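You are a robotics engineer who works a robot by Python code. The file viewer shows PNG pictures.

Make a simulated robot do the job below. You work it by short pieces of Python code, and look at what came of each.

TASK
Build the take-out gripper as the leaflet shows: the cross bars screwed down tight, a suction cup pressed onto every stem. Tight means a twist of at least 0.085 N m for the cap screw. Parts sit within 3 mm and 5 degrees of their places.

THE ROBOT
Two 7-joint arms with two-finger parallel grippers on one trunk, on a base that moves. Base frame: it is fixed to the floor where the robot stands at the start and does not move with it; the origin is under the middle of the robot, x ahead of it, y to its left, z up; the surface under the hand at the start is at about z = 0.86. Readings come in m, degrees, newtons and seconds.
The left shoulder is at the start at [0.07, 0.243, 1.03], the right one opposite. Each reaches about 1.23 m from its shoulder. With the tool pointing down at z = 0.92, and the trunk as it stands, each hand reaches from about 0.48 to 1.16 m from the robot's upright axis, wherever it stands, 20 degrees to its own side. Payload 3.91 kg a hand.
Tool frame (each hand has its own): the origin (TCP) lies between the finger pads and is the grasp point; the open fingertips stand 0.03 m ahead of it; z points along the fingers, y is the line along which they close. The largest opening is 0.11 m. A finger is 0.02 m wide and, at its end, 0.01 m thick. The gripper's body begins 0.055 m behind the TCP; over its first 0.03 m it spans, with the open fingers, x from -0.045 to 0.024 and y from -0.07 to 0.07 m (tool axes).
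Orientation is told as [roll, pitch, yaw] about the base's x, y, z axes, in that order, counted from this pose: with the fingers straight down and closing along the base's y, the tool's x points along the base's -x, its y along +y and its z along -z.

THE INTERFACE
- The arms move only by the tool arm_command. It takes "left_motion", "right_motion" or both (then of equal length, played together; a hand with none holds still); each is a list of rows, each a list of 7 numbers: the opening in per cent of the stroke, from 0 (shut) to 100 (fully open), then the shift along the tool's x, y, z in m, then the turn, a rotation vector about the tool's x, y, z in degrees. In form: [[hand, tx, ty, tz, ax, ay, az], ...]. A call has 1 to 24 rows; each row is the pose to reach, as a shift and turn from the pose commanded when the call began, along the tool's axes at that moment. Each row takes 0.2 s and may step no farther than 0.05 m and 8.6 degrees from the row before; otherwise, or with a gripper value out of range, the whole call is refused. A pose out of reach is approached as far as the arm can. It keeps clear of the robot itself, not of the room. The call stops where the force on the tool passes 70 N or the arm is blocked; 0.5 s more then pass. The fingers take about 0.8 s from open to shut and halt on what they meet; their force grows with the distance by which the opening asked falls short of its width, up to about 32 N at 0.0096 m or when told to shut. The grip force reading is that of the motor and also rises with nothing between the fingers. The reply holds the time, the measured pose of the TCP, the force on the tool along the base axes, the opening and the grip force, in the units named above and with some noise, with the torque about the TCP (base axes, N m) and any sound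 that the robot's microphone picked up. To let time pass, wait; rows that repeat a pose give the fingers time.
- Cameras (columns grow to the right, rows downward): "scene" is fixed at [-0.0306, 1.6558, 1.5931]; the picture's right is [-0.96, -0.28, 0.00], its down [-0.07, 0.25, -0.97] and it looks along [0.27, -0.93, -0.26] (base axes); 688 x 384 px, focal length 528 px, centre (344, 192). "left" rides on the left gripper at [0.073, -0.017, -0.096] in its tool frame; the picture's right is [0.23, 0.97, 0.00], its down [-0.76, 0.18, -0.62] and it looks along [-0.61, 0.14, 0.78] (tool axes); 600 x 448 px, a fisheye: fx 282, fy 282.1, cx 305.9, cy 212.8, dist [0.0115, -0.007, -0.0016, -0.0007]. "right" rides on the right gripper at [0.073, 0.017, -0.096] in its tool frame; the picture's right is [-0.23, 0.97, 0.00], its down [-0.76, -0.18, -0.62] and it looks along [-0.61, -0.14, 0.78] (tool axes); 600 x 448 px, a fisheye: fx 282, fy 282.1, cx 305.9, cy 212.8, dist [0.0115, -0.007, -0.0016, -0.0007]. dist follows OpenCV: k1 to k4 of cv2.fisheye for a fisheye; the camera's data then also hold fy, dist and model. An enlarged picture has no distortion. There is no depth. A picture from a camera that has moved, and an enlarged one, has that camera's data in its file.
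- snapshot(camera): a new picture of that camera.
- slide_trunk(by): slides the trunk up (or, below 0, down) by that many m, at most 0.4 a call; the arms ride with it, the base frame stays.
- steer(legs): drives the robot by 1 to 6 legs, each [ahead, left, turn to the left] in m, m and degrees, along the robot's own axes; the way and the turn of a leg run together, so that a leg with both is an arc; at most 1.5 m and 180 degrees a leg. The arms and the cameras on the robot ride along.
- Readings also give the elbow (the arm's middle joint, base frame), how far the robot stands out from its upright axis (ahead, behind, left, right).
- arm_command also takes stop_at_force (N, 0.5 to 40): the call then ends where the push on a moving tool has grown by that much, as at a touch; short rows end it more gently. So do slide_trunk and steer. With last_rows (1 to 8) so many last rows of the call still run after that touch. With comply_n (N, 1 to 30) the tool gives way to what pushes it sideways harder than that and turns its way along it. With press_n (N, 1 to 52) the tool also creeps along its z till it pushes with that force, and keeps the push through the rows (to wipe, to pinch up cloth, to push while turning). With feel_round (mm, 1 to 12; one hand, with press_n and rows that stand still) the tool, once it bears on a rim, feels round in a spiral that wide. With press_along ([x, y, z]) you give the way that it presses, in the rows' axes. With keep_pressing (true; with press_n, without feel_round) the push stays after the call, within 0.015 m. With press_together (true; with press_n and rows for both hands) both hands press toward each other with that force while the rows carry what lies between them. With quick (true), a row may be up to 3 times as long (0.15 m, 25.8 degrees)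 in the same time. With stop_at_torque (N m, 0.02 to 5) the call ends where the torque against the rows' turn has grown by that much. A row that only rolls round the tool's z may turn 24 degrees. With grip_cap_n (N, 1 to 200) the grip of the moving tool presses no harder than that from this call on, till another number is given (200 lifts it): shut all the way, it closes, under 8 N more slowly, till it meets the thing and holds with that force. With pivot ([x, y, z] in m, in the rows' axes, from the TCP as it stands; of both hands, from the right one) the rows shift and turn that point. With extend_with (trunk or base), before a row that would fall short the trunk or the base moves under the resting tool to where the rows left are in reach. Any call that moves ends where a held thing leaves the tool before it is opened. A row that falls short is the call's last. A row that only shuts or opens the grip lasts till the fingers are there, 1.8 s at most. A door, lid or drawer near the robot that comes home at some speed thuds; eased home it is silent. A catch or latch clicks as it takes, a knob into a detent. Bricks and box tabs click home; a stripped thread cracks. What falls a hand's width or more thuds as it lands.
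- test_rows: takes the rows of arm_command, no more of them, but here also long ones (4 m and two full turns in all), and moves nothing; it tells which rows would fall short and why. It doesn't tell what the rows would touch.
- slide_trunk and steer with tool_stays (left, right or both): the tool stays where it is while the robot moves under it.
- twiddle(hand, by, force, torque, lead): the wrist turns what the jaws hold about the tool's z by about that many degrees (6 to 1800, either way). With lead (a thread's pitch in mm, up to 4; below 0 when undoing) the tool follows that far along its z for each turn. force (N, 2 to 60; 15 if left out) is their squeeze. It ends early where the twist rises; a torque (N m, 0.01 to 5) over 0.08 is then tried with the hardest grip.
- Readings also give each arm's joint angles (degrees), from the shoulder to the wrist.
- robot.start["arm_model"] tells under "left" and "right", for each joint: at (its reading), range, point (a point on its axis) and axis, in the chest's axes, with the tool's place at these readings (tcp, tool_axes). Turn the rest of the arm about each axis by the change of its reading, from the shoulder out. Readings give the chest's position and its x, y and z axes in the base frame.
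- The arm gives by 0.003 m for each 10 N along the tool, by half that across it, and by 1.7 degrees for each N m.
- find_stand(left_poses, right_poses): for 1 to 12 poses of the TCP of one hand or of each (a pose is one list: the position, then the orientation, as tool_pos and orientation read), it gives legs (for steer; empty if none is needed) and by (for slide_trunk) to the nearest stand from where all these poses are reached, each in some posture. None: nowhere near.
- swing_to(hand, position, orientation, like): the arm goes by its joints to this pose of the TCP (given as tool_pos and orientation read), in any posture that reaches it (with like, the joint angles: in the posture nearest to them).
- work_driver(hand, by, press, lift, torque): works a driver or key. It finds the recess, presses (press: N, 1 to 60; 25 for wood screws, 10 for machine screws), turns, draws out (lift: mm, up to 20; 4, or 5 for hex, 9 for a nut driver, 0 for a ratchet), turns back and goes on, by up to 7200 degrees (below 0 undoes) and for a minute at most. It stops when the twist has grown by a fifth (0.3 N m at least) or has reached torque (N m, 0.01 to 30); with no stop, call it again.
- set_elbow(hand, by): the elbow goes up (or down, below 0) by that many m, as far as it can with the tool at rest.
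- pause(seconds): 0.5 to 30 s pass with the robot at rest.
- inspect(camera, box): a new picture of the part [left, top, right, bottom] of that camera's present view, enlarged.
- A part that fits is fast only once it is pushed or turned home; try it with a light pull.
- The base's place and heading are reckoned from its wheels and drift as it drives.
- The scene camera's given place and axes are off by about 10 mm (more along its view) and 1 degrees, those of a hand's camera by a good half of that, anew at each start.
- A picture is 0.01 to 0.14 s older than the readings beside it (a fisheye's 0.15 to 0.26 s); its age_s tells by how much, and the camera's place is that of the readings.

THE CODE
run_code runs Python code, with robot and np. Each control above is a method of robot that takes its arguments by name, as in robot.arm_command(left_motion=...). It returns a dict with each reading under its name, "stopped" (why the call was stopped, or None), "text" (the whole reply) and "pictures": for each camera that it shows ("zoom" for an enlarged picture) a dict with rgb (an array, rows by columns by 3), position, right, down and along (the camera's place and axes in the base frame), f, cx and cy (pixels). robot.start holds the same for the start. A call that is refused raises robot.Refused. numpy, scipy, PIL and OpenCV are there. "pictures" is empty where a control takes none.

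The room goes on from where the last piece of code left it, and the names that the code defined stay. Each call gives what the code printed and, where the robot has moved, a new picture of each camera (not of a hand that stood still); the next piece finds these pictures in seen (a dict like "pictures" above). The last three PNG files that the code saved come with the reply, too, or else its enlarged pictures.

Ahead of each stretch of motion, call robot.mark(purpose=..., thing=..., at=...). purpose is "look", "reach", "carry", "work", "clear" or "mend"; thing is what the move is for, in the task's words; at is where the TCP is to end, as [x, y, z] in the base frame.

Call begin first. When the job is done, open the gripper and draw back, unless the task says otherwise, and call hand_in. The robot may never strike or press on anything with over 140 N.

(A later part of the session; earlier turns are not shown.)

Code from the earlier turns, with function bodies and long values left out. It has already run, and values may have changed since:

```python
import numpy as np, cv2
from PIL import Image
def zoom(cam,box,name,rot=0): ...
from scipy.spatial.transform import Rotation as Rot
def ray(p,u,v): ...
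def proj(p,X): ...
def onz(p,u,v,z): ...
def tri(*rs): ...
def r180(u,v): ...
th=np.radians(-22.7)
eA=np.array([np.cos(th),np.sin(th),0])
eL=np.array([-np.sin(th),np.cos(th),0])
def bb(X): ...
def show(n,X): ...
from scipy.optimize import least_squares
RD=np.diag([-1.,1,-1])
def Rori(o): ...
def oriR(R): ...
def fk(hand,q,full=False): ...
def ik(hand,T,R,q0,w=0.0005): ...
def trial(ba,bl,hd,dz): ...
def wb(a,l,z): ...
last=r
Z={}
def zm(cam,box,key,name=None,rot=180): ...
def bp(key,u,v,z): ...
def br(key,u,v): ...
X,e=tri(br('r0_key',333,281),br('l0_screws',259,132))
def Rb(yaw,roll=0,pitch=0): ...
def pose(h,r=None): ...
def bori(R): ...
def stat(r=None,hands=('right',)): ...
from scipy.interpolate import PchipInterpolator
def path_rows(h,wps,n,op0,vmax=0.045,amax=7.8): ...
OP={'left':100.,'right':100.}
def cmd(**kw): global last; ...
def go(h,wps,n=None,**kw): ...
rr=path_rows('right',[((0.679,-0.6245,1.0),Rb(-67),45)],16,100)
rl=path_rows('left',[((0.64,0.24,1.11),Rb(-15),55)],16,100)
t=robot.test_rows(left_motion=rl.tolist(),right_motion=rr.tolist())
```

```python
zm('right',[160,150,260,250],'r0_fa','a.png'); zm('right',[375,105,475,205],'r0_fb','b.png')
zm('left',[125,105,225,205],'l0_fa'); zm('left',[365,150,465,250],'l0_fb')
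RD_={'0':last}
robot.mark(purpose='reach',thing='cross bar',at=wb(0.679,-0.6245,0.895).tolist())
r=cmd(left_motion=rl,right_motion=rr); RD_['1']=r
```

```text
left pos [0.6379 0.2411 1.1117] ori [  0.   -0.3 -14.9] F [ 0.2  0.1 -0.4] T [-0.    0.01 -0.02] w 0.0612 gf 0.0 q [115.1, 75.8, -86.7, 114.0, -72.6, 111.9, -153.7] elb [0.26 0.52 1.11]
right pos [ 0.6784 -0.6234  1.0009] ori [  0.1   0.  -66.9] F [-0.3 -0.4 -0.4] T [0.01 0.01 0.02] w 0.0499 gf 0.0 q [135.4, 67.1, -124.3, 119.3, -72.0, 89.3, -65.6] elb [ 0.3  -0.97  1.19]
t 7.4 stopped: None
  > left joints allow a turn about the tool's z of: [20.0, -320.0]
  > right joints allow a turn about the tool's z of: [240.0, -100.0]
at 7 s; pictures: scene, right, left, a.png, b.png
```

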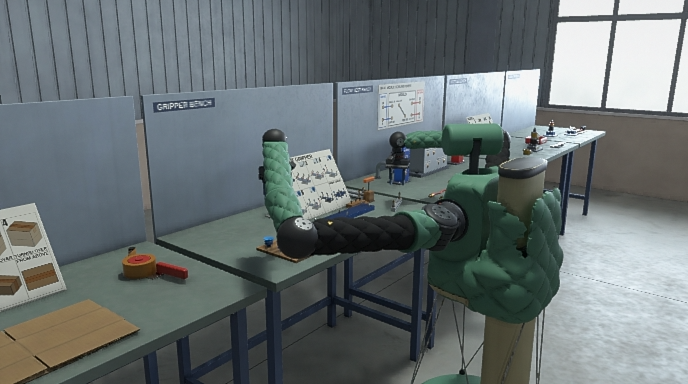

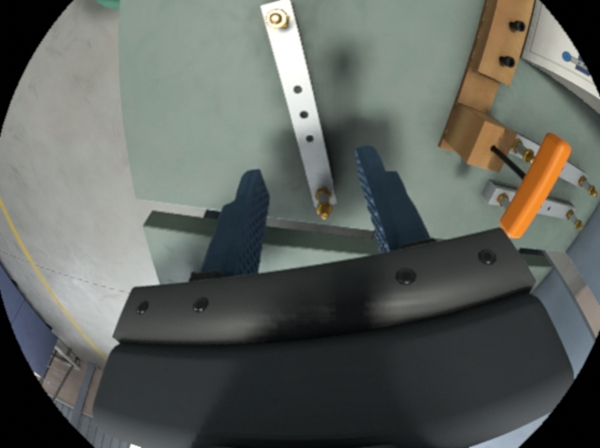

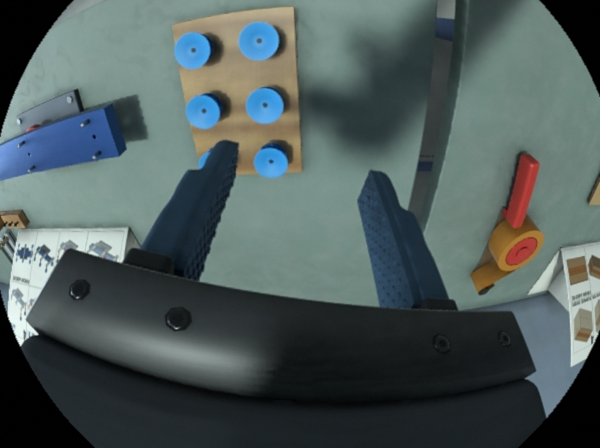

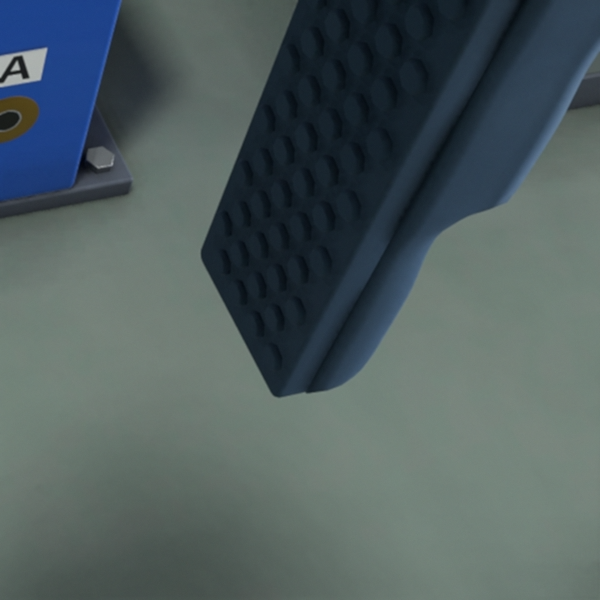

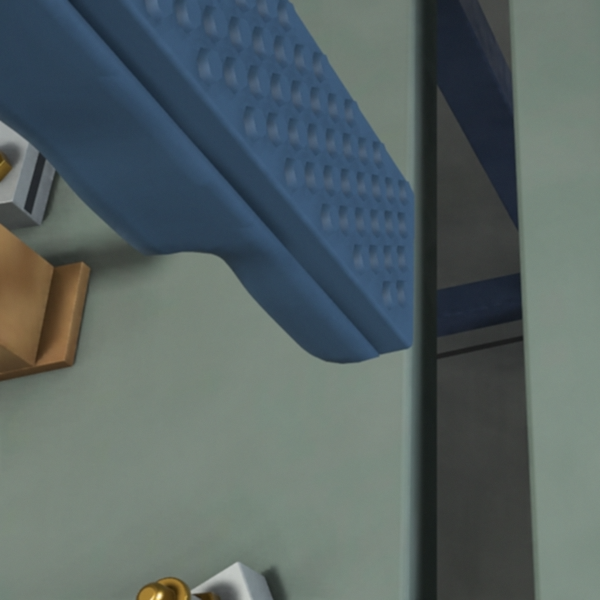

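```python
zm('right',[255,65,355,165],'r1_barC','a.png'); zm('right',[210,125,310,225],'r1_fa','b.png'); zm('right',[315,110,415,210],'r1_fb','c.png')
zm('right',[465,0,565,90],'r1_screws'); zm('right',[480,120,600,240],'r1_bars'); zm('right',[230,0,330,60],'r1_stemn'); zm('right',[275,150,375,250],'r1_stemf')
zm('left',[50,80,150,180],'l1_plateL');zm('left',[0,100,70,190],'l1_plateM'); zm('left',[165,10,305,150],'l1_cups'); zm('left',[190,110,290,210],'l1_fa');zm('left',[320,140,420,240],'l1_fb')
def sheet(keys,name,cols=None,rot=True):
    ims=[Z[k]['rgb'][::-1,::-1] if rot else Z[k]['rgb'] for k in keys]
    cols=cols or len(ims)
    while len(ims)%cols: ims.append(np.zeros_like(ims[0]))
    Image.fromarray(np.vstack([np.hstack(ims[i:i+cols]) for i in range(0,len(ims),cols)])).save(name)
```

```text
at 7 s; pictures: a.png, b.png, c.png
```

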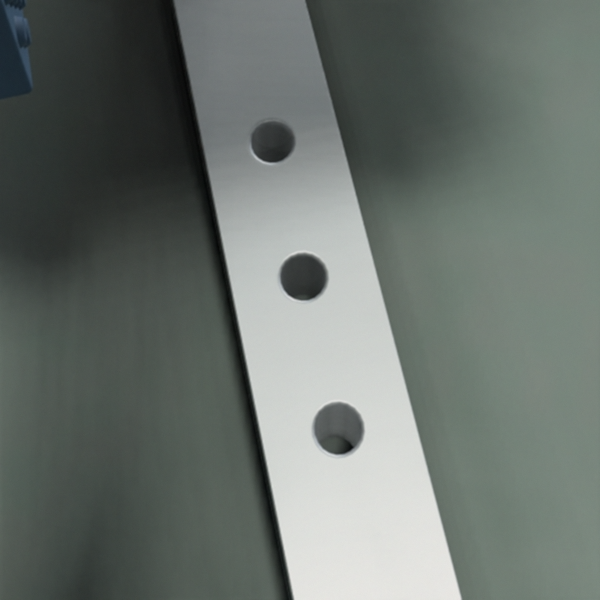

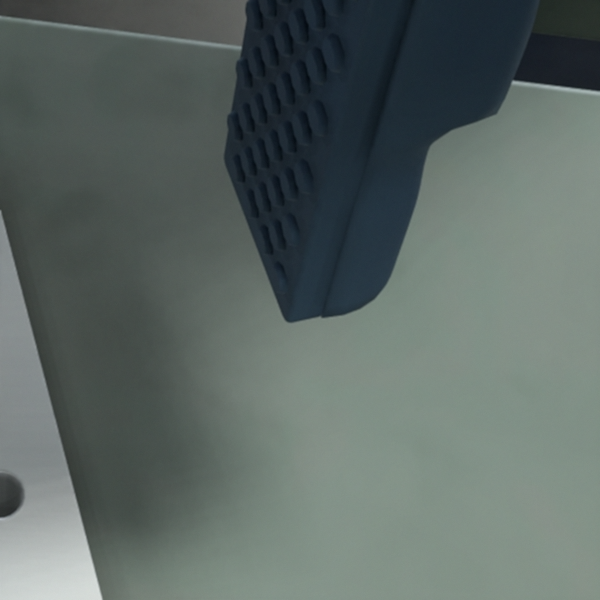

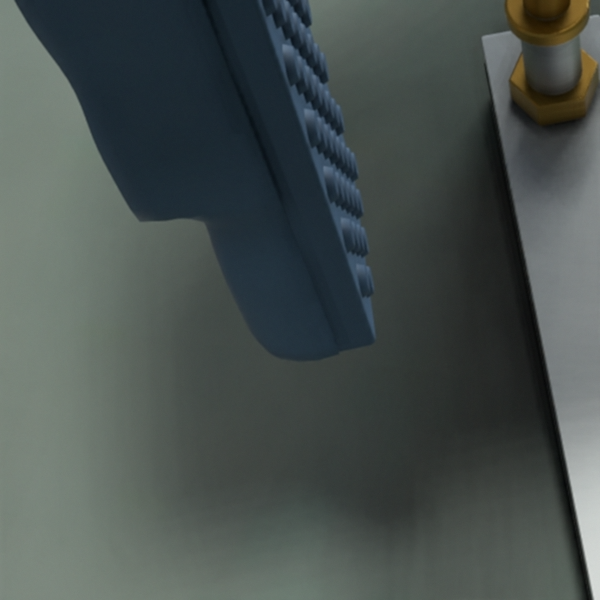

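```python
sheet(['r1_screws','r1_bars'],'a.png'); sheet(['r1_stemn','r1_stemf'],'b.png'); sheet(['l1_plateL','l1_plateM'],'c.png')
```

```text
at 7 s; pictures: a.png, b.png, c.png
```

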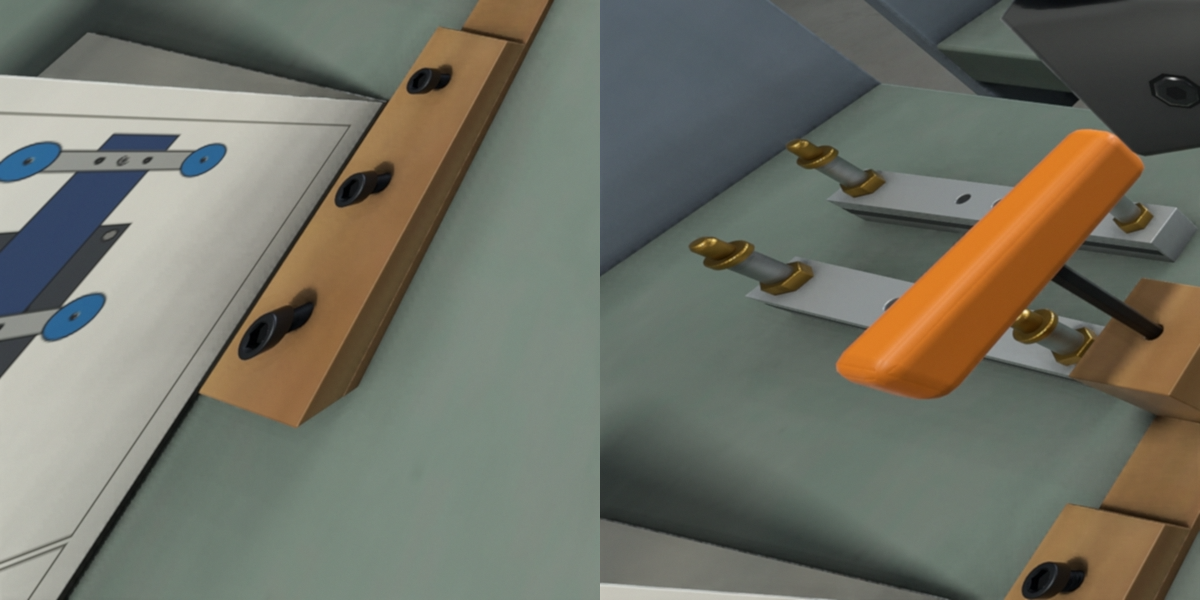

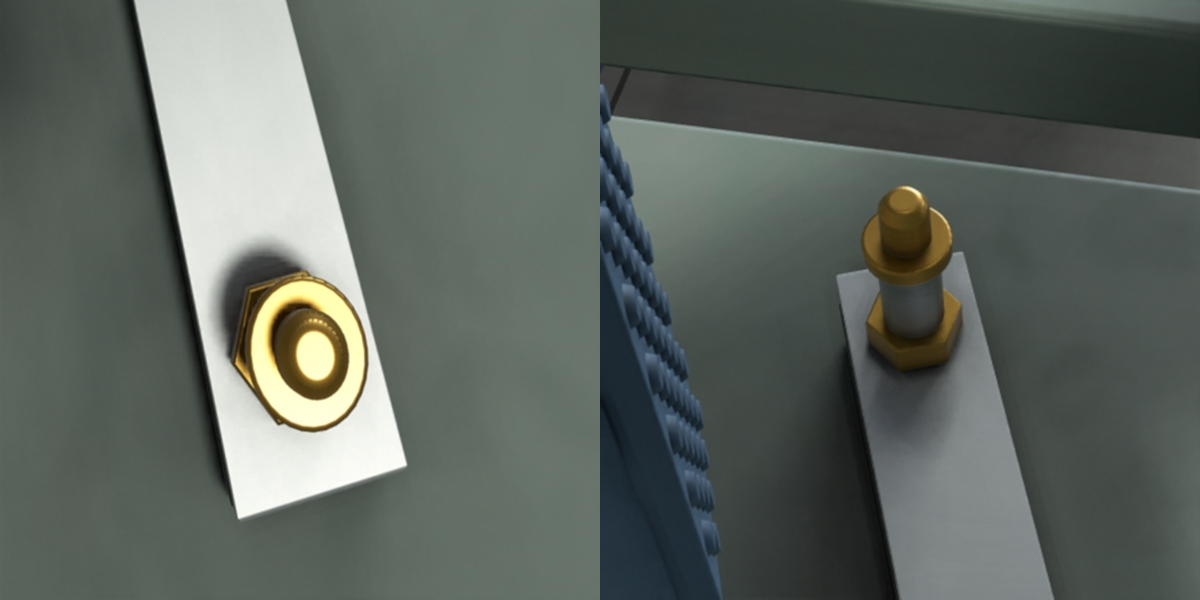

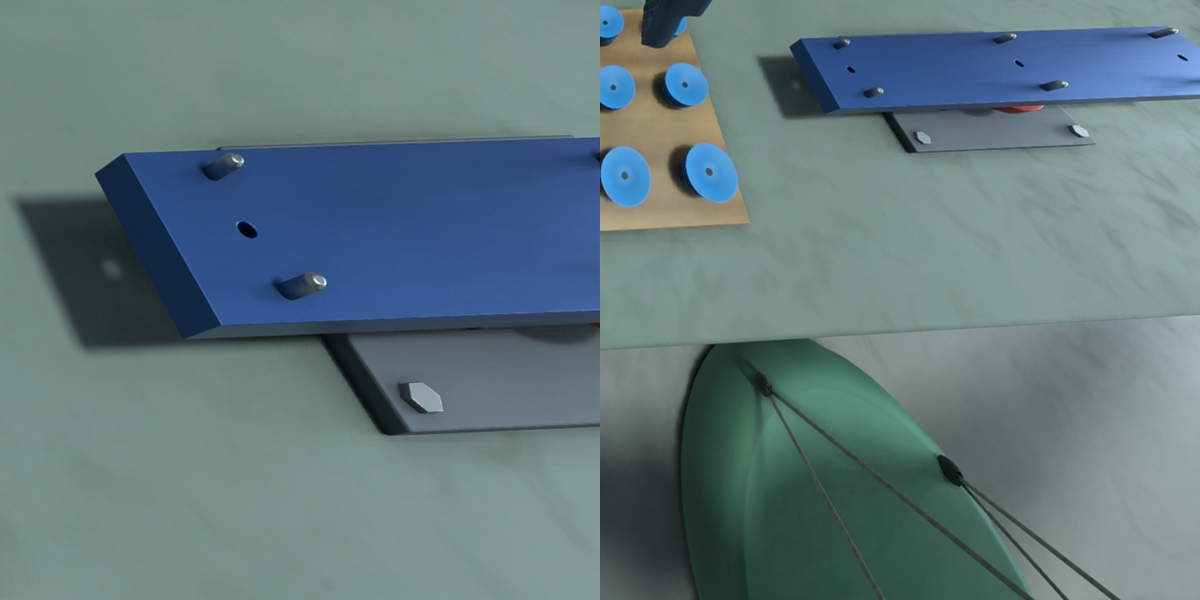

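```python
def RC(z): 
    M=np.array([z['right'],z['down'],z['along']]).T; U,_,V=np.linalg.svd(M); return U@V
MT={}
for h in ('left','right'):
    ts=[];Rs=[]
    for r in (robot.start,RD_['0'],RD_['1']):
        if h not in r['pictures']: continue
        p,R=pose(h,r); z=r['pictures'][h]; ts.append(R.T@(z['position']-p)); Rs.append(R.T@RC(z))
    for k,r in (('0',RD_['0']),('1',RD_['1'])):
        p,R=pose(h,r); z=Z[h[0]+k+'_fa']; ts.append(R.T@(z['position']-p)); Rs.append(R.T@RC(z))
    print(h,np.array(ts)); 
    Rm=Rot.from_matrix(Rs).mean(); print([np.degrees((Rm.inv()*Rot.from_matrix(x)).as_rotvec()).round(2) for x in Rs])
    MT[h]=(np.mean(ts,0),Rm.as_matrix())
sheet(['l0_fa','l0_fb','l1_fa','l1_fb'],'a.png',2); sheet(['l1_cups'],'b.png')
print({k:(Z[k]['f']) for k in Z})
```

```text
left [[ 0.0713 -0.0177 -0.0953]
 [ 0.0727 -0.0183 -0.0951]
 [ 0.0716 -0.0154 -0.0952]]
[array([ 0.03, -0.07,  0.08]), array([-0.15,  0.  , -0.14]), array([0.12, 0.07, 0.06])]
right [[ 0.0732  0.0171 -0.0962]
 [ 0.0736  0.017  -0.0958]
 [ 0.074   0.0159 -0.0947]]
[array([ 0.04, -0.12,  0.07]), array([ 0.01,  0.08, -0.1 ]), array([-0.05,  0.03,  0.03])]
{'lf1': 786.8, 'lf2': 867.8, 'lf3': 682.9, 'r0_barC': 662.3, 'r0_key': 876.6, 'l0_bars': 530.1, 'l0_screws': 1027.0, 'l0_plate': 342.3, 'r0_plate': 349.7, 'r0_fa': 1448.9, 'r0_fb': 1270.3, 'l0_fa': 1209.9, 'l0_fb': 1394.4, 'r1_barC': 1455.4, 'r1_fa': 1577.4, 'r1_fb': 1521.9, 'r1_screws': 370.5, 'r1_bars': 527.5, 'r1_stemn': 1331.5, 'r1_stemf': 1637.1, 'l1_plateL': 723.6, 'l1_plateM': 294.4, 'l1_cups': 798.4, 'l1_fa': 1499.1, 'l1_fb': 1549.1}
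at 7 s; pictures: a.png, b.png
```

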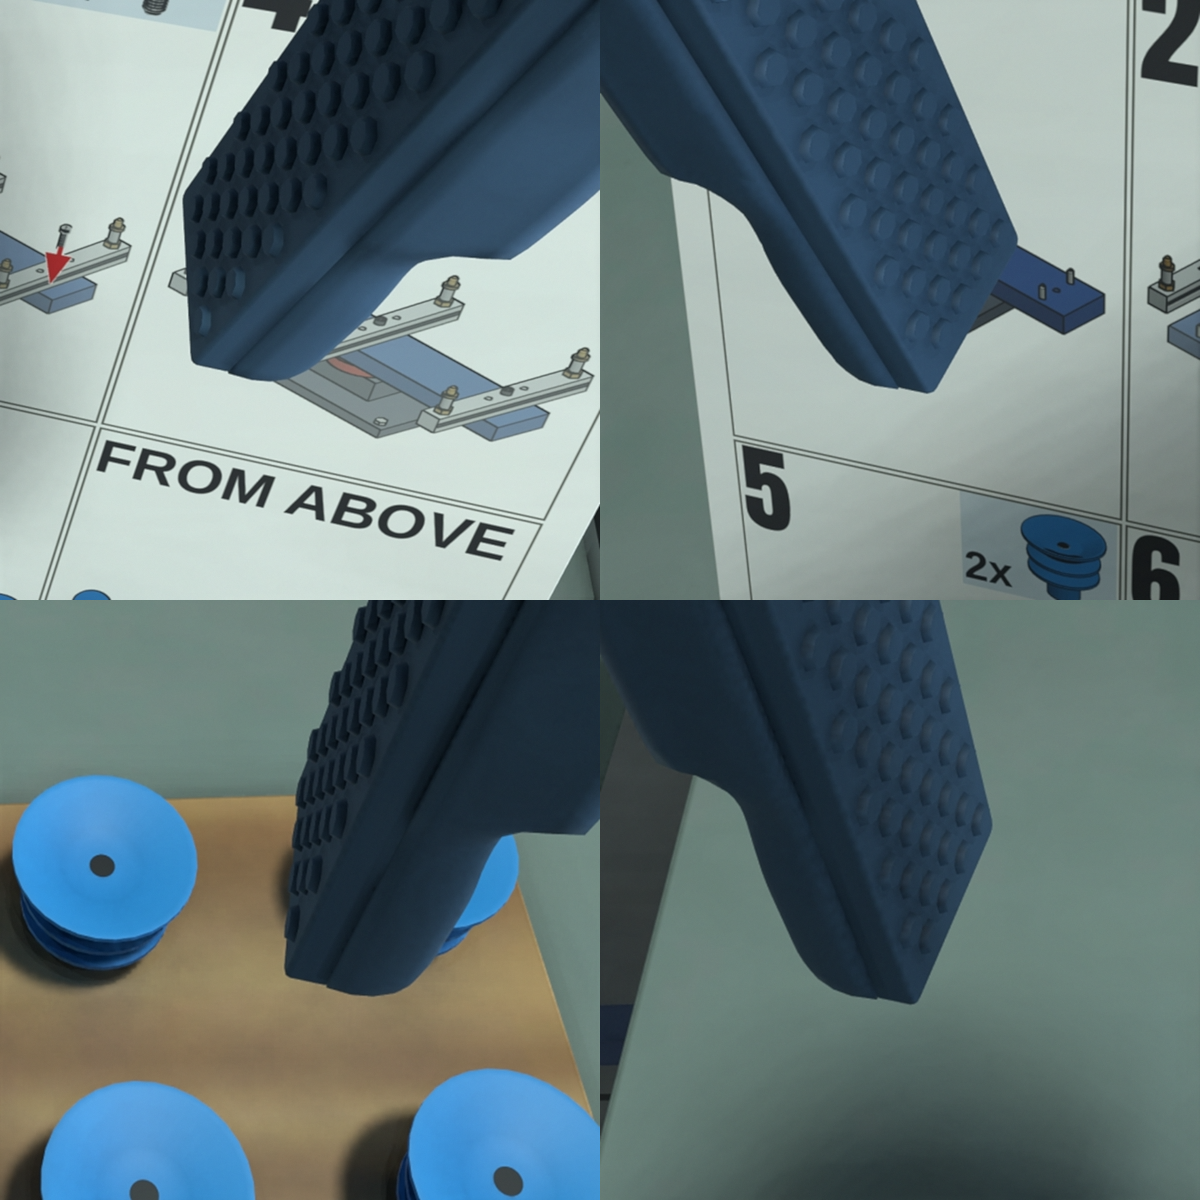

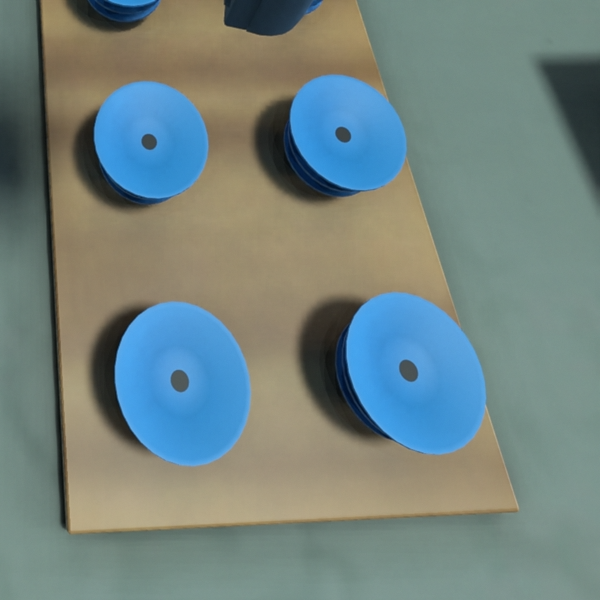

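```python
PAIRS={'left':[],'right':[]}
for h in ('left','right'):
    PAIRS[h].append((pose(h,robot.start),robot.start['pictures'][h]['position'],RC(robot.start['pictures'][h])))
    for k in '01': z=Z[h[0]+k+'_fa']; PAIRS[h].append((pose(h,RD_[k]),z['position'],RC(z)))
def updMT():
    for h,sg in (('left',-1),('right',1)):
        ts=[R.T@(c-p) for (p,R),c,C in PAIRS[h]]+[np.array([0.073,0.017*sg,-0.096])]*6
        MT[h]=(np.mean(ts,0),Rot.from_matrix([R.T@C for (p,R),c,C in PAIRS[h]]).mean().as_matrix())
updMT()
OBS=[]   # (key, point, u, v, sigma_px)  in rotated-180 pixel coords
FOB=[]   # (key, side(+1/-1), corner(+1 near/-1 far), width, u, v)
def ob(key,sig=1.5,**pts):
    for n,uv in pts.items():
        OBS[:]=[o for o in OBS if not(o[0]==key and o[1]==n)]
        OBS.append((key,n,uv[0],uv[1],sig))
ob('r0_barC',C1=(342,262),C2=(386,234),C3=(429,207),Ck1=(181,387),Ck2=(553,110))
ob('r0_plate',C1=(452,88),C2=(475,73),C3=(498,59),hR=(45,181))
ob('r0_key',2,s1=(134,346),s2=(214,330),s3=(292,315),kh=(429,265),w1=(95,406),w2=(346,356),w3=(366,283))
ob('l0_screws',s1=(121,229),s2=(251,266),s3=(388,305),w1=(35,295),w2=(450,420),w3=(417,234),w4=(33,127))
ob('l0_bars',A1=(151,176),A2=(159,208),A3=(166,242),B1=(231,166),B2=(243,198),B3=(257,233))
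ob('l0_plate',hL=(236,287),hM=(442,383),pk1=(143,349),pk2=(254,206),u2R=(133,209),u2L=(70,181),u3R=(233,103),u3L=(176,82))
ob('r1_barC',C1=(338.5,429),C2=(303.5,276),C3=(272.5,141.5))
ob('r1_stemn',Ck1=(407,465),Ck4=(238,519))
ob('r1_stemf',Ck2=(237,276),Ck3=(362,252))
ob('r1_screws',2,s1=(258,339),s2=(349,190),s3=(419,81),w1=(299,426),w4=(200,392),w3=(440,28),w2=(506,41))
ob('r1_bars',2,kh=(556,331),B1=(363,199),s3=(439,581))
ob('l1_plateL',hL=(247,230),pk1=(220,325),pk2=(124,153))
ob('l1_plateM',hL=(251,69.5),hM=(419,63.5),hR=(582,58))
ob('l1_cups',u1L=(180,381),u1R=(408.5,371),u2L=(149,142),u2R=(343,135))
ob('l1_fa',u3L=(102,266))
FOB+=[('r0_fa',-1,1,0.11,275,398),('r0_fa',-1,-1,0.11,200,254),('r0_fb',1,1,0.11,413,347),('r0_fb',1,-1,0.11,415,195),
      ('r1_fa',-1,1,0.0497,287,323),('r1_fa',-1,-1,0.0497,224,158),('r1_fb',1,1,0.0497,376,343),
      ('l0_fa',-1,1,0.11,192,363),('l0_fa',-1,-1,0.11,182,195),('l0_fb',1,1,0.11,333,394),('l0_fb',1,-1,0.11,418,241),
      ('l1_fa',-1,1,0.061,284,376),('l1_fb',1,1,0.061,316,405),('l1_fb',1,-1,0.061,393,227)]
CAL={'left':np.zeros(6),'right':np.zeros(6)}; FG=np.array([0.01,0.0,0.03]); PT={}; VW={}
CON=[]  # extra constraints: functions of PT dict -> residual
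def campose(z,cal,vw=None):
    C=RC(z); p=z['position']+C@cal[:3]; C=C@Rot.from_rotvec(cal[3:]).as_matrix()
    if vw is not None: p=p+vw[:3]; C=Rot.from_rotvec(vw[3:]).as_matrix()@C
    return p,C
def px(z,p,C,X):
    c=C.T@(X-p); return np.array([599-(z['cx']+z['f']*c[0]/c[2]),599-(z['cy']+z['f']*c[1]/c[2])])
def cray(key,u,v,usevw=True):
    z=Z[key]; p,C=campose(z,CAL[z['cam']],VW.get(key.split('_')[0]) if usevw else None)
    d=C@np.array([(599-u-z['cx'])/z['f'],(599-v-z['cy'])/z['f'],1]); return p,d/np.linalg.norm(d)
def cz(key,u,v,zz):
    o,d=cray(key,u,v); return bb(o+d*(zz-o[2])/d[2])
def tray(key,u,v):
    "ray in tool frame"
    z=Z[key]; h=z['cam']; t,M=MT[h]; p=t+M@CAL[h][:3]; C=M@Rot.from_rotvec(CAL[h][3:]).as_matrix()
    d=C@np.array([(599-u-z['cx'])/z['f'],(599-v-z['cy'])/z['f'],1]); return p,d/np.linalg.norm(d)
def BA(sv=(0.0003,0.0008),verbose=True,thr=2.5):
    global FG
    names=sorted({o[1] for o in OBS}); views=sorted({o[0].split('_')[0] for o in OBS})
    names=[n for n in names if len({o[0].split('_')[0] for o in OBS if o[1]==n})>1]
    for n in names:
        if n not in PT: PT[n]=bb(tri(*[cray(o[0],o[2],o[3]) for o in OBS if o[1]==n])[0])
    x0=np.r_[CAL['left'],CAL['right'],FG,np.concatenate([VW.get(v,np.zeros(6)) for v in views]),np.concatenate([PT[n] for n in names])]
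    obs=[o for o in OBS if o[1] in names]; RCs={k:RC(Z[k]) for k in {o[0] for o in obs}}
    W=np.array([eA,eL,[0,0,1]]).T
    def un(x):
        return dict(left=x[:6],right=x[6:12]),x[12:15],{v:x[15+6*i:21+6*i] for i,v in enumerate(views)},{n:x[15+6*len(views)+3*i:][:3] for i,n in enumerate(names)}
    def f(x):
        cal,fg,vw,pt=un(x); res=[]; cp={}
        dR={h:Rot.from_rotvec(cal[h][3:]).as_matrix() for h in cal}
        for k,n,u,v,s in obs:
            z=Z[k]; vk=k.split('_')[0]
            if vk not in cp:
                C=RCs[k]; w=vw[vk]; cp[vk]=(z['position']+C@cal[z['cam']][:3]+w[:3],Rot.from_rotvec(w[3:]).as_matrix()@C@dR[z['cam']])
            res+=list((px(z,*cp[vk],W@pt[n])-[u,v])/s)
        for k,sd,c,w,u,v in FOB:
            z=Z[k];h=z['cam'];t,M=MT[h]
            res+=list((px(z,t+M@cal[h][:3],M@dR[h],np.array([c*fg[0],sd*(w/2+fg[1]),fg[2]]))-[u,v])/3)
        for h in cal: res+=list(cal[h][:3]/0.005)+list(cal[h][3:]/0.01)
        res+=[(fg[0]-0.01)/0.002,fg[1]/0.002,(fg[2]-0.03)/0.001]
        for v in vw: res+=list(vw[v][:3]/sv[0])+list(vw[v][3:]/sv[1])
        for c in CON: res+=list(np.atleast_1d(c(pt)))
        return np.array(res)
    s=least_squares(f,x0,x_scale=0.001,loss='soft_l1',f_scale=2)
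    cal,FG,vw,pt=un(s.x); CAL.update(cal); VW.update(vw); PT.update(pt)
    sd=np.sqrt(np.diag(np.linalg.inv(s.jac.T@s.jac))); csd,fsd,_,psd=un(sd)
    print('rms',np.sqrt(np.mean(s.fun**2)).round(2),'FG',FG*1e3)
    for h in cal: print(h,'dt(tool mm)',(MT[h][1]@cal[h][:3]*1e3).round(2),'dr',np.degrees(cal[h][3:]).round(2),'sd',(csd[h][:3]*1e3).round(2),np.degrees(csd[h][3:]).round(2))
    for i,o in enumerate(obs):
        if np.abs(s.fun[2*i:2*i+2]).max()>thr: print('big',o,s.fun[2*i:2*i+2].round(1))
    if verbose:
        print('finger res',s.fun[2*len(obs):][:2*len(FOB)].round(1))
        for v in vw: print(v,(vw[v][:3]*1e3).round(2),np.degrees(vw[v][3:]).round(2))
        for n in names: print(n,pt[n],(psd[n]*1e3).round(1))
BA()
```

```text
rms 0.5 FG [ 9.625   0.6994 29.9536]
left dt(tool mm) [-5.65  3.37 10.33] dr [-0.15  0.03  0.35] sd [0.34 0.77 1.1 ] [0.2  0.12 0.09]
right dt(tool mm) [ 1.01 -2.86 -5.87] dr [0.71 0.26 0.31] sd [0.38 0.75 1.17] [0.16 0.12 0.12]
finger res [ 0.5 -0.3  0.4 -0.  -0.1  0.5 -0.3 -0.2 -0.4  0.1 -0.3  0.3  0.8  0.3  0.3 -1.   0.4 -1.1 -0.3  0.9  0.   0.9  0.4 -0.9  0.2  0.6 -0.2  0.3]
l0 [ 0.06  0.33 -0.15] [ 0.05 -0.01 -0.03]
l1 [-0.05 -0.02  0.07] [-0.01  0.01  0.  ]
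r0 [-0.08  0.08 -0.03] [0.01 0.01 0.03]
r1 [ 0.07 -0.43  0.11] [-0.03 -0.01 -0.03]
B1 [ 1.0109 -0.6581  0.8796] [2.2 1.6 2.4]
C1 [ 0.6657 -0.6004  0.8786] [0.5 0.7 1.7]
C2 [ 0.6741 -0.6207  0.879 ] [0.5 0.7 1.6]
C3 [ 0.6826 -0.6411  0.8785] [0.5 0.7 1.6]
Ck1 [ 0.628  -0.5381  0.8799] [0.5 0.7 2. ]
Ck2 [ 0.7207 -0.7041  0.8778] [0.5 0.8 1.6]
hL [ 0.6578 -0.014   0.9278] [0.8 1.2 1.4]
hM [ 0.6579 -0.1748  0.9261] [1.1 1.2 1.8]
hR [ 0.6589 -0.3322  0.9271] [1.2 1.8 1.9]
kh [ 0.8298 -0.6001  0.9153] [1.1 0.8 1.8]
pk1 [0.6259 0.0159 0.9277] [0.8 1.2 1.4]
pk2 [0.6898 0.0154 0.928 ] [0.9 1.1 1.4]
s1 [ 0.8301 -0.4548  0.8953] [0.9 0.7 1.8]
s2 [ 0.8305 -0.4898  0.8951] [0.9 0.7 1.8]
s3 [ 0.8305 -0.5248  0.8953] [0.9 0.7 1.8]
u2L [0.6574 0.2012 0.9035] [0.9 0.8 1.8]
u2R [0.6575 0.1313 0.9024] [0.9 0.9 1.6]
u3L [0.7274 0.2011 0.9028] [1.  0.7 1.7]
w1 [ 0.8102 -0.4355  0.8804] [0.8 0.7 1.8]
w2 [ 0.8107 -0.5447  0.8797] [0.9 0.7 1.9]
w3 [ 0.8498 -0.5442  0.8805] [0.9 0.8 1.9]
w4 [ 0.8496 -0.4351  0.8806] [0.9 0.7 1.8]
at 7 s; pictures: none, as the robot has not moved
```

```python
K=[cz('r1_stemn',407,465,0.879),cz('r1_stemf',237,276,0.879),cz('r1_stemf',362,252,0.879),cz('r1_stemn',238,519,0.879)]
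K=[cz('r1_stemn',407,465,0.879),cz('r1_stemf',362,252,0.879),cz('r1_stemf',237,276,0.879),cz('r1_stemn',238,519,0.879)]
print(np.array(K)); d=(K[1]+K[2]-K[0]-K[3])/2; yawC=np.degrees(np.arctan2(d[1],d[0])); print('len',np.linalg.norm(d),'w',np.linalg.norm(K[0]-K[3]),np.linalg.norm(K[1]-K[2]),'yaw',yawC,'mid',np.mean(K,0))
print('hole dia',np.linalg.norm(cz('r1_barC',313,432,0.879)-cz('r1_barC',364,426,0.879)),np.linalg.norm(cz('r1_barC',279,279,0.879)-cz('r1_barC',328,273,0.879)))
CP={}
def snap(h):
    z=robot.snapshot(camera=h)['pictures'][h]
    PAIRS[h].append((pose(h,last),z['position'],RC(z)))
    t,M=MT[h]; R=RC(z)@M.T; p=z['position']-R@t; CP[h]=(p,R); 
    print(h,'campose->tool',bb(p),bori(R).round(2)); return z
def pose(h,r=None):
    if r is None and h in CP: return CP[h]
    r=r or last
    return np.array(r[h+'_tool_pos']),Rori(r[h+'_orientation'])
_cmd=cmd
def cmd(**kw):
    r=_cmd(**kw)
    for h in ('left','right'):
        if h+'_motion' in kw: snap(h)
    return r
snap('right');snap('left')
c=np.mean(K,0)
r=go('right',[((c[0],c[1],0.897),Rb(yawC),40)],n=7)
```

```text
[[ 0.6278 -0.5381  0.879 ]
 [ 0.7006 -0.7116  0.879 ]
 [ 0.7204 -0.7032  0.879 ]
 [ 0.6479 -0.5297  0.879 ]]
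len 0.1881297090521874 w 0.021715434837338152 0.021467848968073962 yaw -67.28944326531172 mid [ 0.6742 -0.6206  0.879 ]
hole dia 0.007302436333076956 0.007464065031476022
right campose->tool [ 0.6773 -0.6231  0.9998] [  0.13  -0.05 -66.9 ]
left campose->tool [0.6391 0.2426 1.111 ] [  0.06  -0.16 -14.9 ]
rows 7
right pos [ 0.6739 -0.6208  0.8988] ori [  0.    0.  -67.4] F [0.9 0.5 0.2] T [0.01 0.04 0.  ] w 0.0443 gf 0.1 q [124.2, 69.4, -122.2, 122.5, -80.4, 83.8, -62.9] elb [ 0.32 -0.98  1.13]
t 9.4 stopped: None
  > right joints allow a turn about the tool's z of: [230.0, -110.0]
right campose->tool [ 0.673  -0.6205  0.8975] [ -0.02   0.03 -67.31]
at 9 s; pictures: scene, right
```

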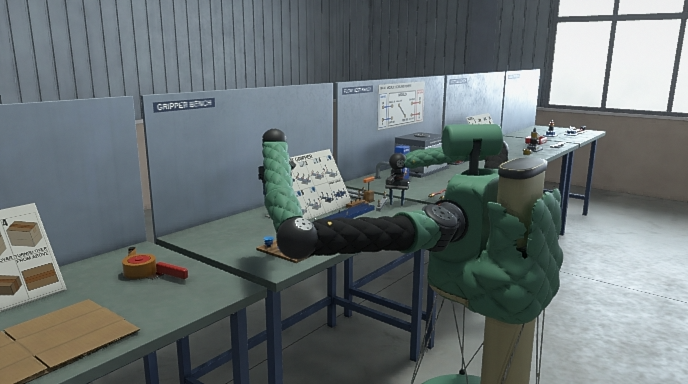

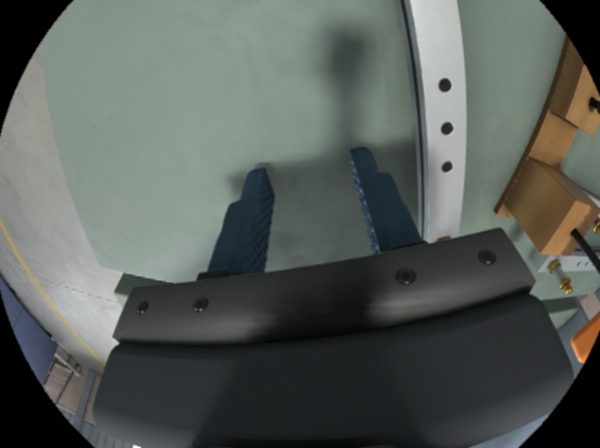

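```python
s=seen['right']; print({k:v for k,v in s.items() if k!='rgb'})
for n in ('C1','C2','C3','kh','s3','w2'): print(n,proj(s,wb(*PT[n])))
z=robot.snapshot(camera='right')['pictures']['right']; Image.fromarray(z['rgb']).save('a.png')
zm('right',[395,70,495,180],'r2_barC','b.png')
zm('scene',[350,150,440,230],'sc','c.png')
print(last['text'])
```

```text
{'position': array([ 0.3984, -0.759 ,  0.9934]), 'right': array([ 0.9736, -0.2282,  0.0001]), 'down': array([-0.1788, -0.7623,  0.6221]), 'along': array([-0.1419, -0.6057, -0.783 ]), 'f': 282.0, 'cx': 305.9, 'cy': 212.8, 'fy': 282.1, 'dist': array([ 0.0115, -0.007 , -0.0016, -0.0007]), 'model': 'fisheye', 'age_s': 0.201}
C1 [297.4247 147.6383]
C2 [308.4312 187.9555]
C3 [317.598  221.2245]
kh [575.8912 237.9361]
s3 [612.8896 112.7049]
w2 [569.7249 119.1666]
time_s: 9.4
left_tool_pos: [0.682, -0.024, 1.112]
left_orientation: [0.0, -0.3, -37.6]
left_ft_force: [0.5, 0.9, -0.1]
left_wrist_torque: [0.04, -0.01, -0.03]
left_width: 0.0612
left_gripper_force: 0.0
left_joint angles: [115.2, 75.6, -86.6, 113.8, -72.4, 112.1, -153.6]
left_elbow: [0.4421, 0.3754, 1.1038]
right_tool_pos: [0.3821, -0.8328, 0.8988]
right_orientation: [0.0, 0.0, -90.1]
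right_ft_force: [1.0, 0.1, 0.2]
right_wrist_torque: [0.02, 0.03, 0.0]
right_width: 0.0443
right_gripper_force: 0.1
right_joint angles: [124.2, 69.4, -122.2, 122.5, -80.4, 83.8, -62.9]
right_elbow: [-0.0845, -1.0239, 1.1346]
right joints allow a turn about the tool's z of: [230.0, -110.0]
trunk travel left (down, up): [-0.475, 0.465]
robot x, y, heading: [-0.0515, -0.2433, -22.1]
stands out: [0.683, 0.27, 0.842, 0.83]
chest position: [-0.0428, -0.2426, 1.03]
chest axes: [[0.9261, -0.3772, -0.0067], [0.3772, 0.9261, -0.0003], [0.0064, -0.0022, 1.0]]
at 9 s; pictures: a.png, b.png, c.png
```

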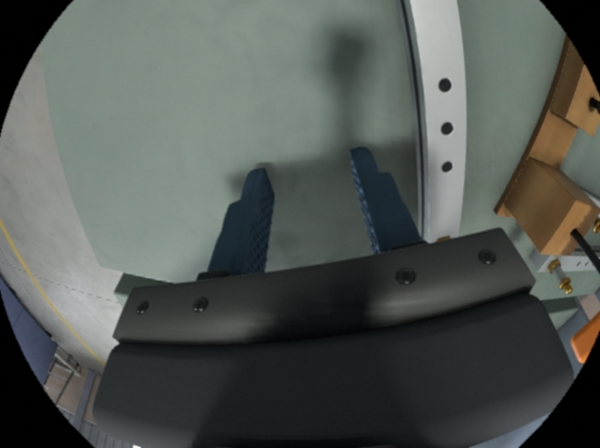

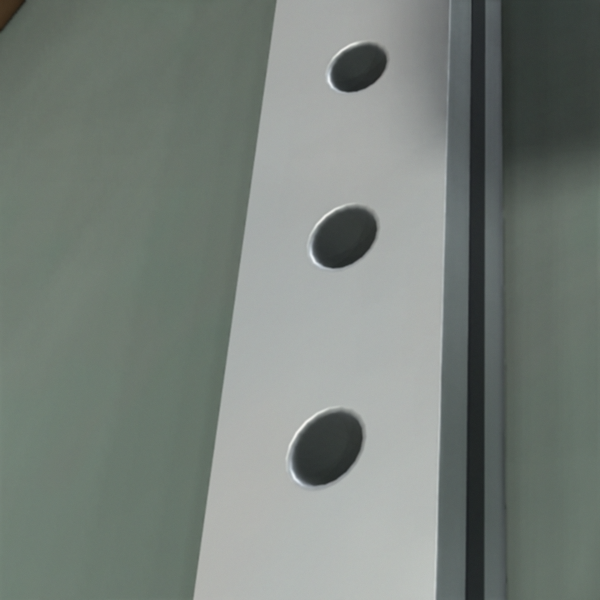

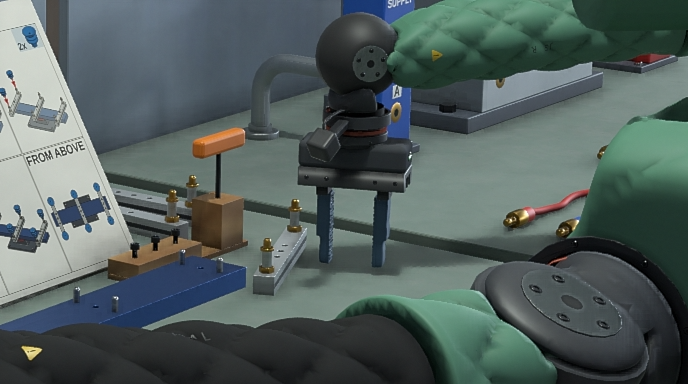

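```python
H=[cz('r2_barC',*uv,0.879) for uv in [(326,448),(343,236),(357,66.5)]]
print(np.array(H),np.linalg.norm(np.diff(H,axis=0),axis=1))
E=[cz('r2_barC',*uv,0.879) for uv in [(193,599),(276,0),(437,599),(449,0)]]
print(np.array(E)); 
for a,b in ((E[0],E[1]),(E[2],E[3]),(H[0],H[2])): print(np.degrees(np.arctan2(*(b-a)[[1,0]])))
zm('right',[490,130,600,300],'r2_key','a.png')
zm('right',[215,125,315,225],'r2_fa'); zm('right',[305,110,405,210],'r2_fb')
sheet(['r2_fa','r2_fb'],'b.png')
# handle corners from earlier views
for n,a,b in [('hand L',('r0_key',236,220),('r1_bars',290,372)),('hand R',('r0_key',437,186),('r1_bars',512,152))]:
    X,e=tri(cray(*a),cray(*b)); print(n,bb(X),e)
print({k:v for k,v in Z['sc'].items() if k!='rgb'})
zm('scene',[375,150,425,205],'sc2','c.png')
```

```text
[[ 0.7237 -0.5566  0.879 ]
 [ 0.7328 -0.5767  0.879 ]
 [ 0.7418 -0.5968  0.879 ]] [0.0221 0.0219]
[[ 0.7294 -0.5429  0.879 ]
 [ 0.7571 -0.604   0.879 ]
 [ 0.7069 -0.5466  0.879 ]
 [ 0.7348 -0.6076  0.879 ]]
-65.66237487980133
-65.47545490618913
-65.65639717149514
hand L [ 0.8286 -0.5631  0.979 ] [np.float64(0.0008370853389535984), np.float64(0.0008370853389535452)]
hand R [ 0.832  -0.6376  0.9735] [np.float64(0.0003820782480384357), np.float64(0.000382078248038311)]
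{'position': array([-0.0306,  1.6558,  1.5931]), 'right': array([-0.961 , -0.2766,  0.    ]), 'down': array([-0.0715,  0.2485, -0.966 ]), 'along': array([ 0.2672, -0.9283, -0.2586]), 'f': 2532.1, 'cx': 99.2, 'cy': 201.6, 'age_s': 0.031, 'cam': 'scene'}
at 9 s; pictures: a.png, b.png, c.png
```

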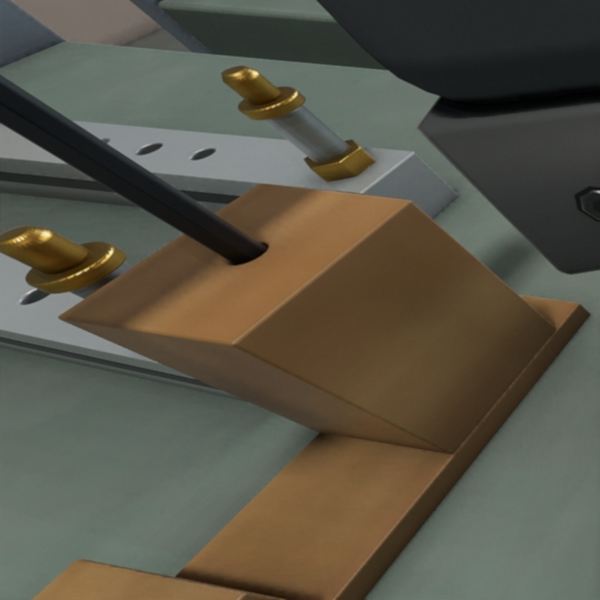

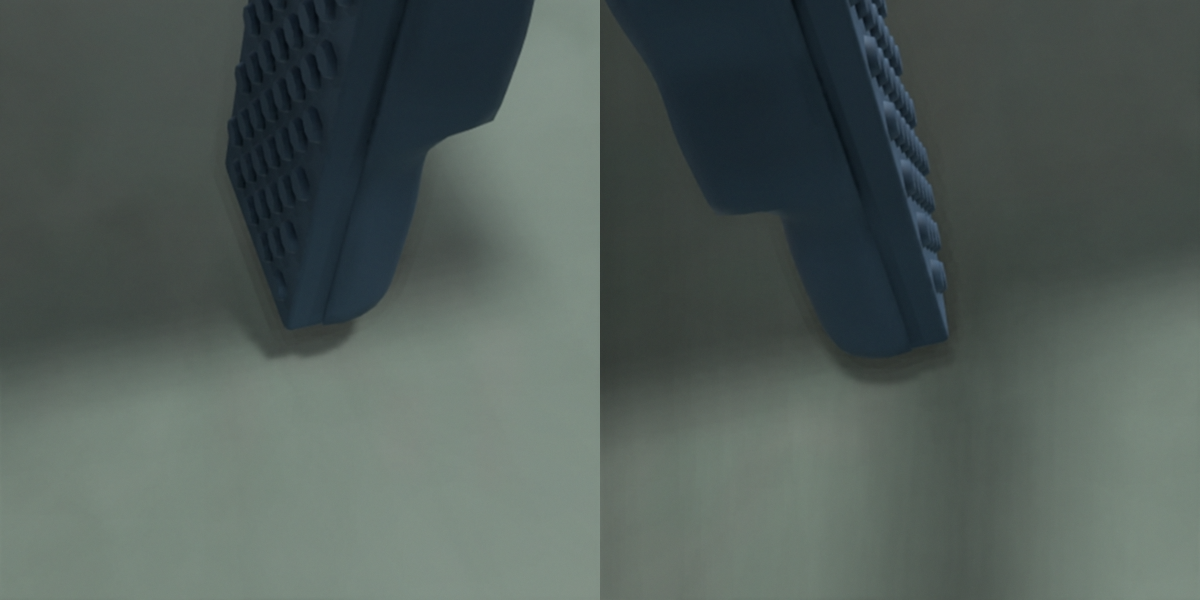

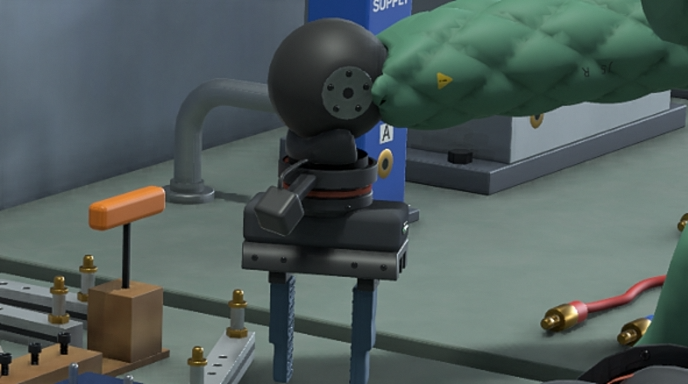

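```python
FOB+=[('r2_fa',-1,1,0.0441,287,330),('r2_fa',-1,-1,0.0441,225,163),('r2_fb',1,1,0.0441,349,339)]
ob('r2_key',2.5,kh=(247,254),B2=(149,149),B3=(203,154))
robot.mark(purpose='mend',thing='cross bar',at=wb(0.7328,-0.5767,0.897).tolist())
r=go('right',[((0.677,-0.618,0.922),Rb(-67),40),((0.705,-0.5975,0.933),Rb(-66.2),40),((0.7315,-0.5777,0.922),Rb(-65.6),40),((0.7333,-0.5767,0.897),Rb(-65.6),40)],n=10)
```

```text
rows 10
right pos [ 0.7348 -0.577   0.8991] ori [ -0.2   0.1 -65.9] F [-0.5 -0.9 -0.2] T [ 0.04 -0.    0.03] w 0.0443 gf 0.1 q [121.3, 60.6, -121.1, 115.7, -78.0, 80.6, -63.7] elb [ 0.39 -0.94  1.17]
t 11.9 stopped: None
  > right joints allow a turn about the tool's z of: [240.0, -110.0]
right campose->tool [ 0.7345 -0.5776  0.8987] [ -0.17   0.01 -65.66]
at 12 s; pictures: scene, right
```

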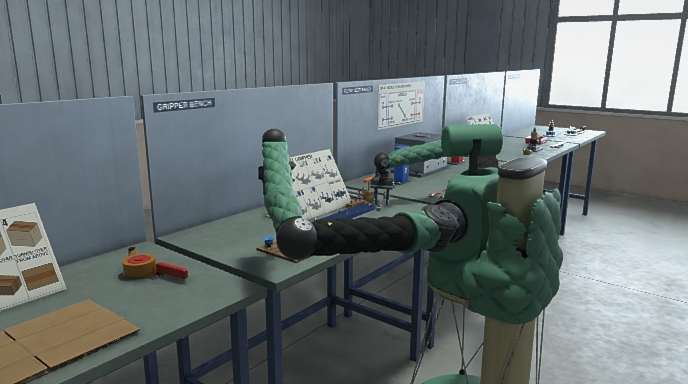

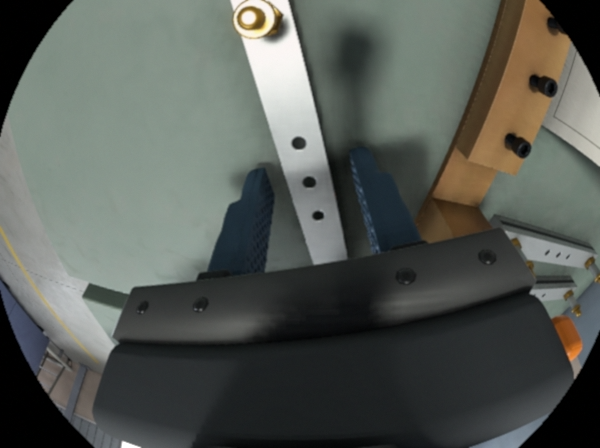

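```python
zm('right',[258,128,358,228],'r3_barC','a.png'); zm('right',[490,60,570,170],'r3_screws'); zm('right',[520,225,600,315],'r3_bars')
sheet(['r3_screws','r3_bars'],'b.png')
zm('right',[205,0,305,50],'r3_stemn','c.png')
```

```text
at 12 s; pictures: a.png, b.png, c.png
```

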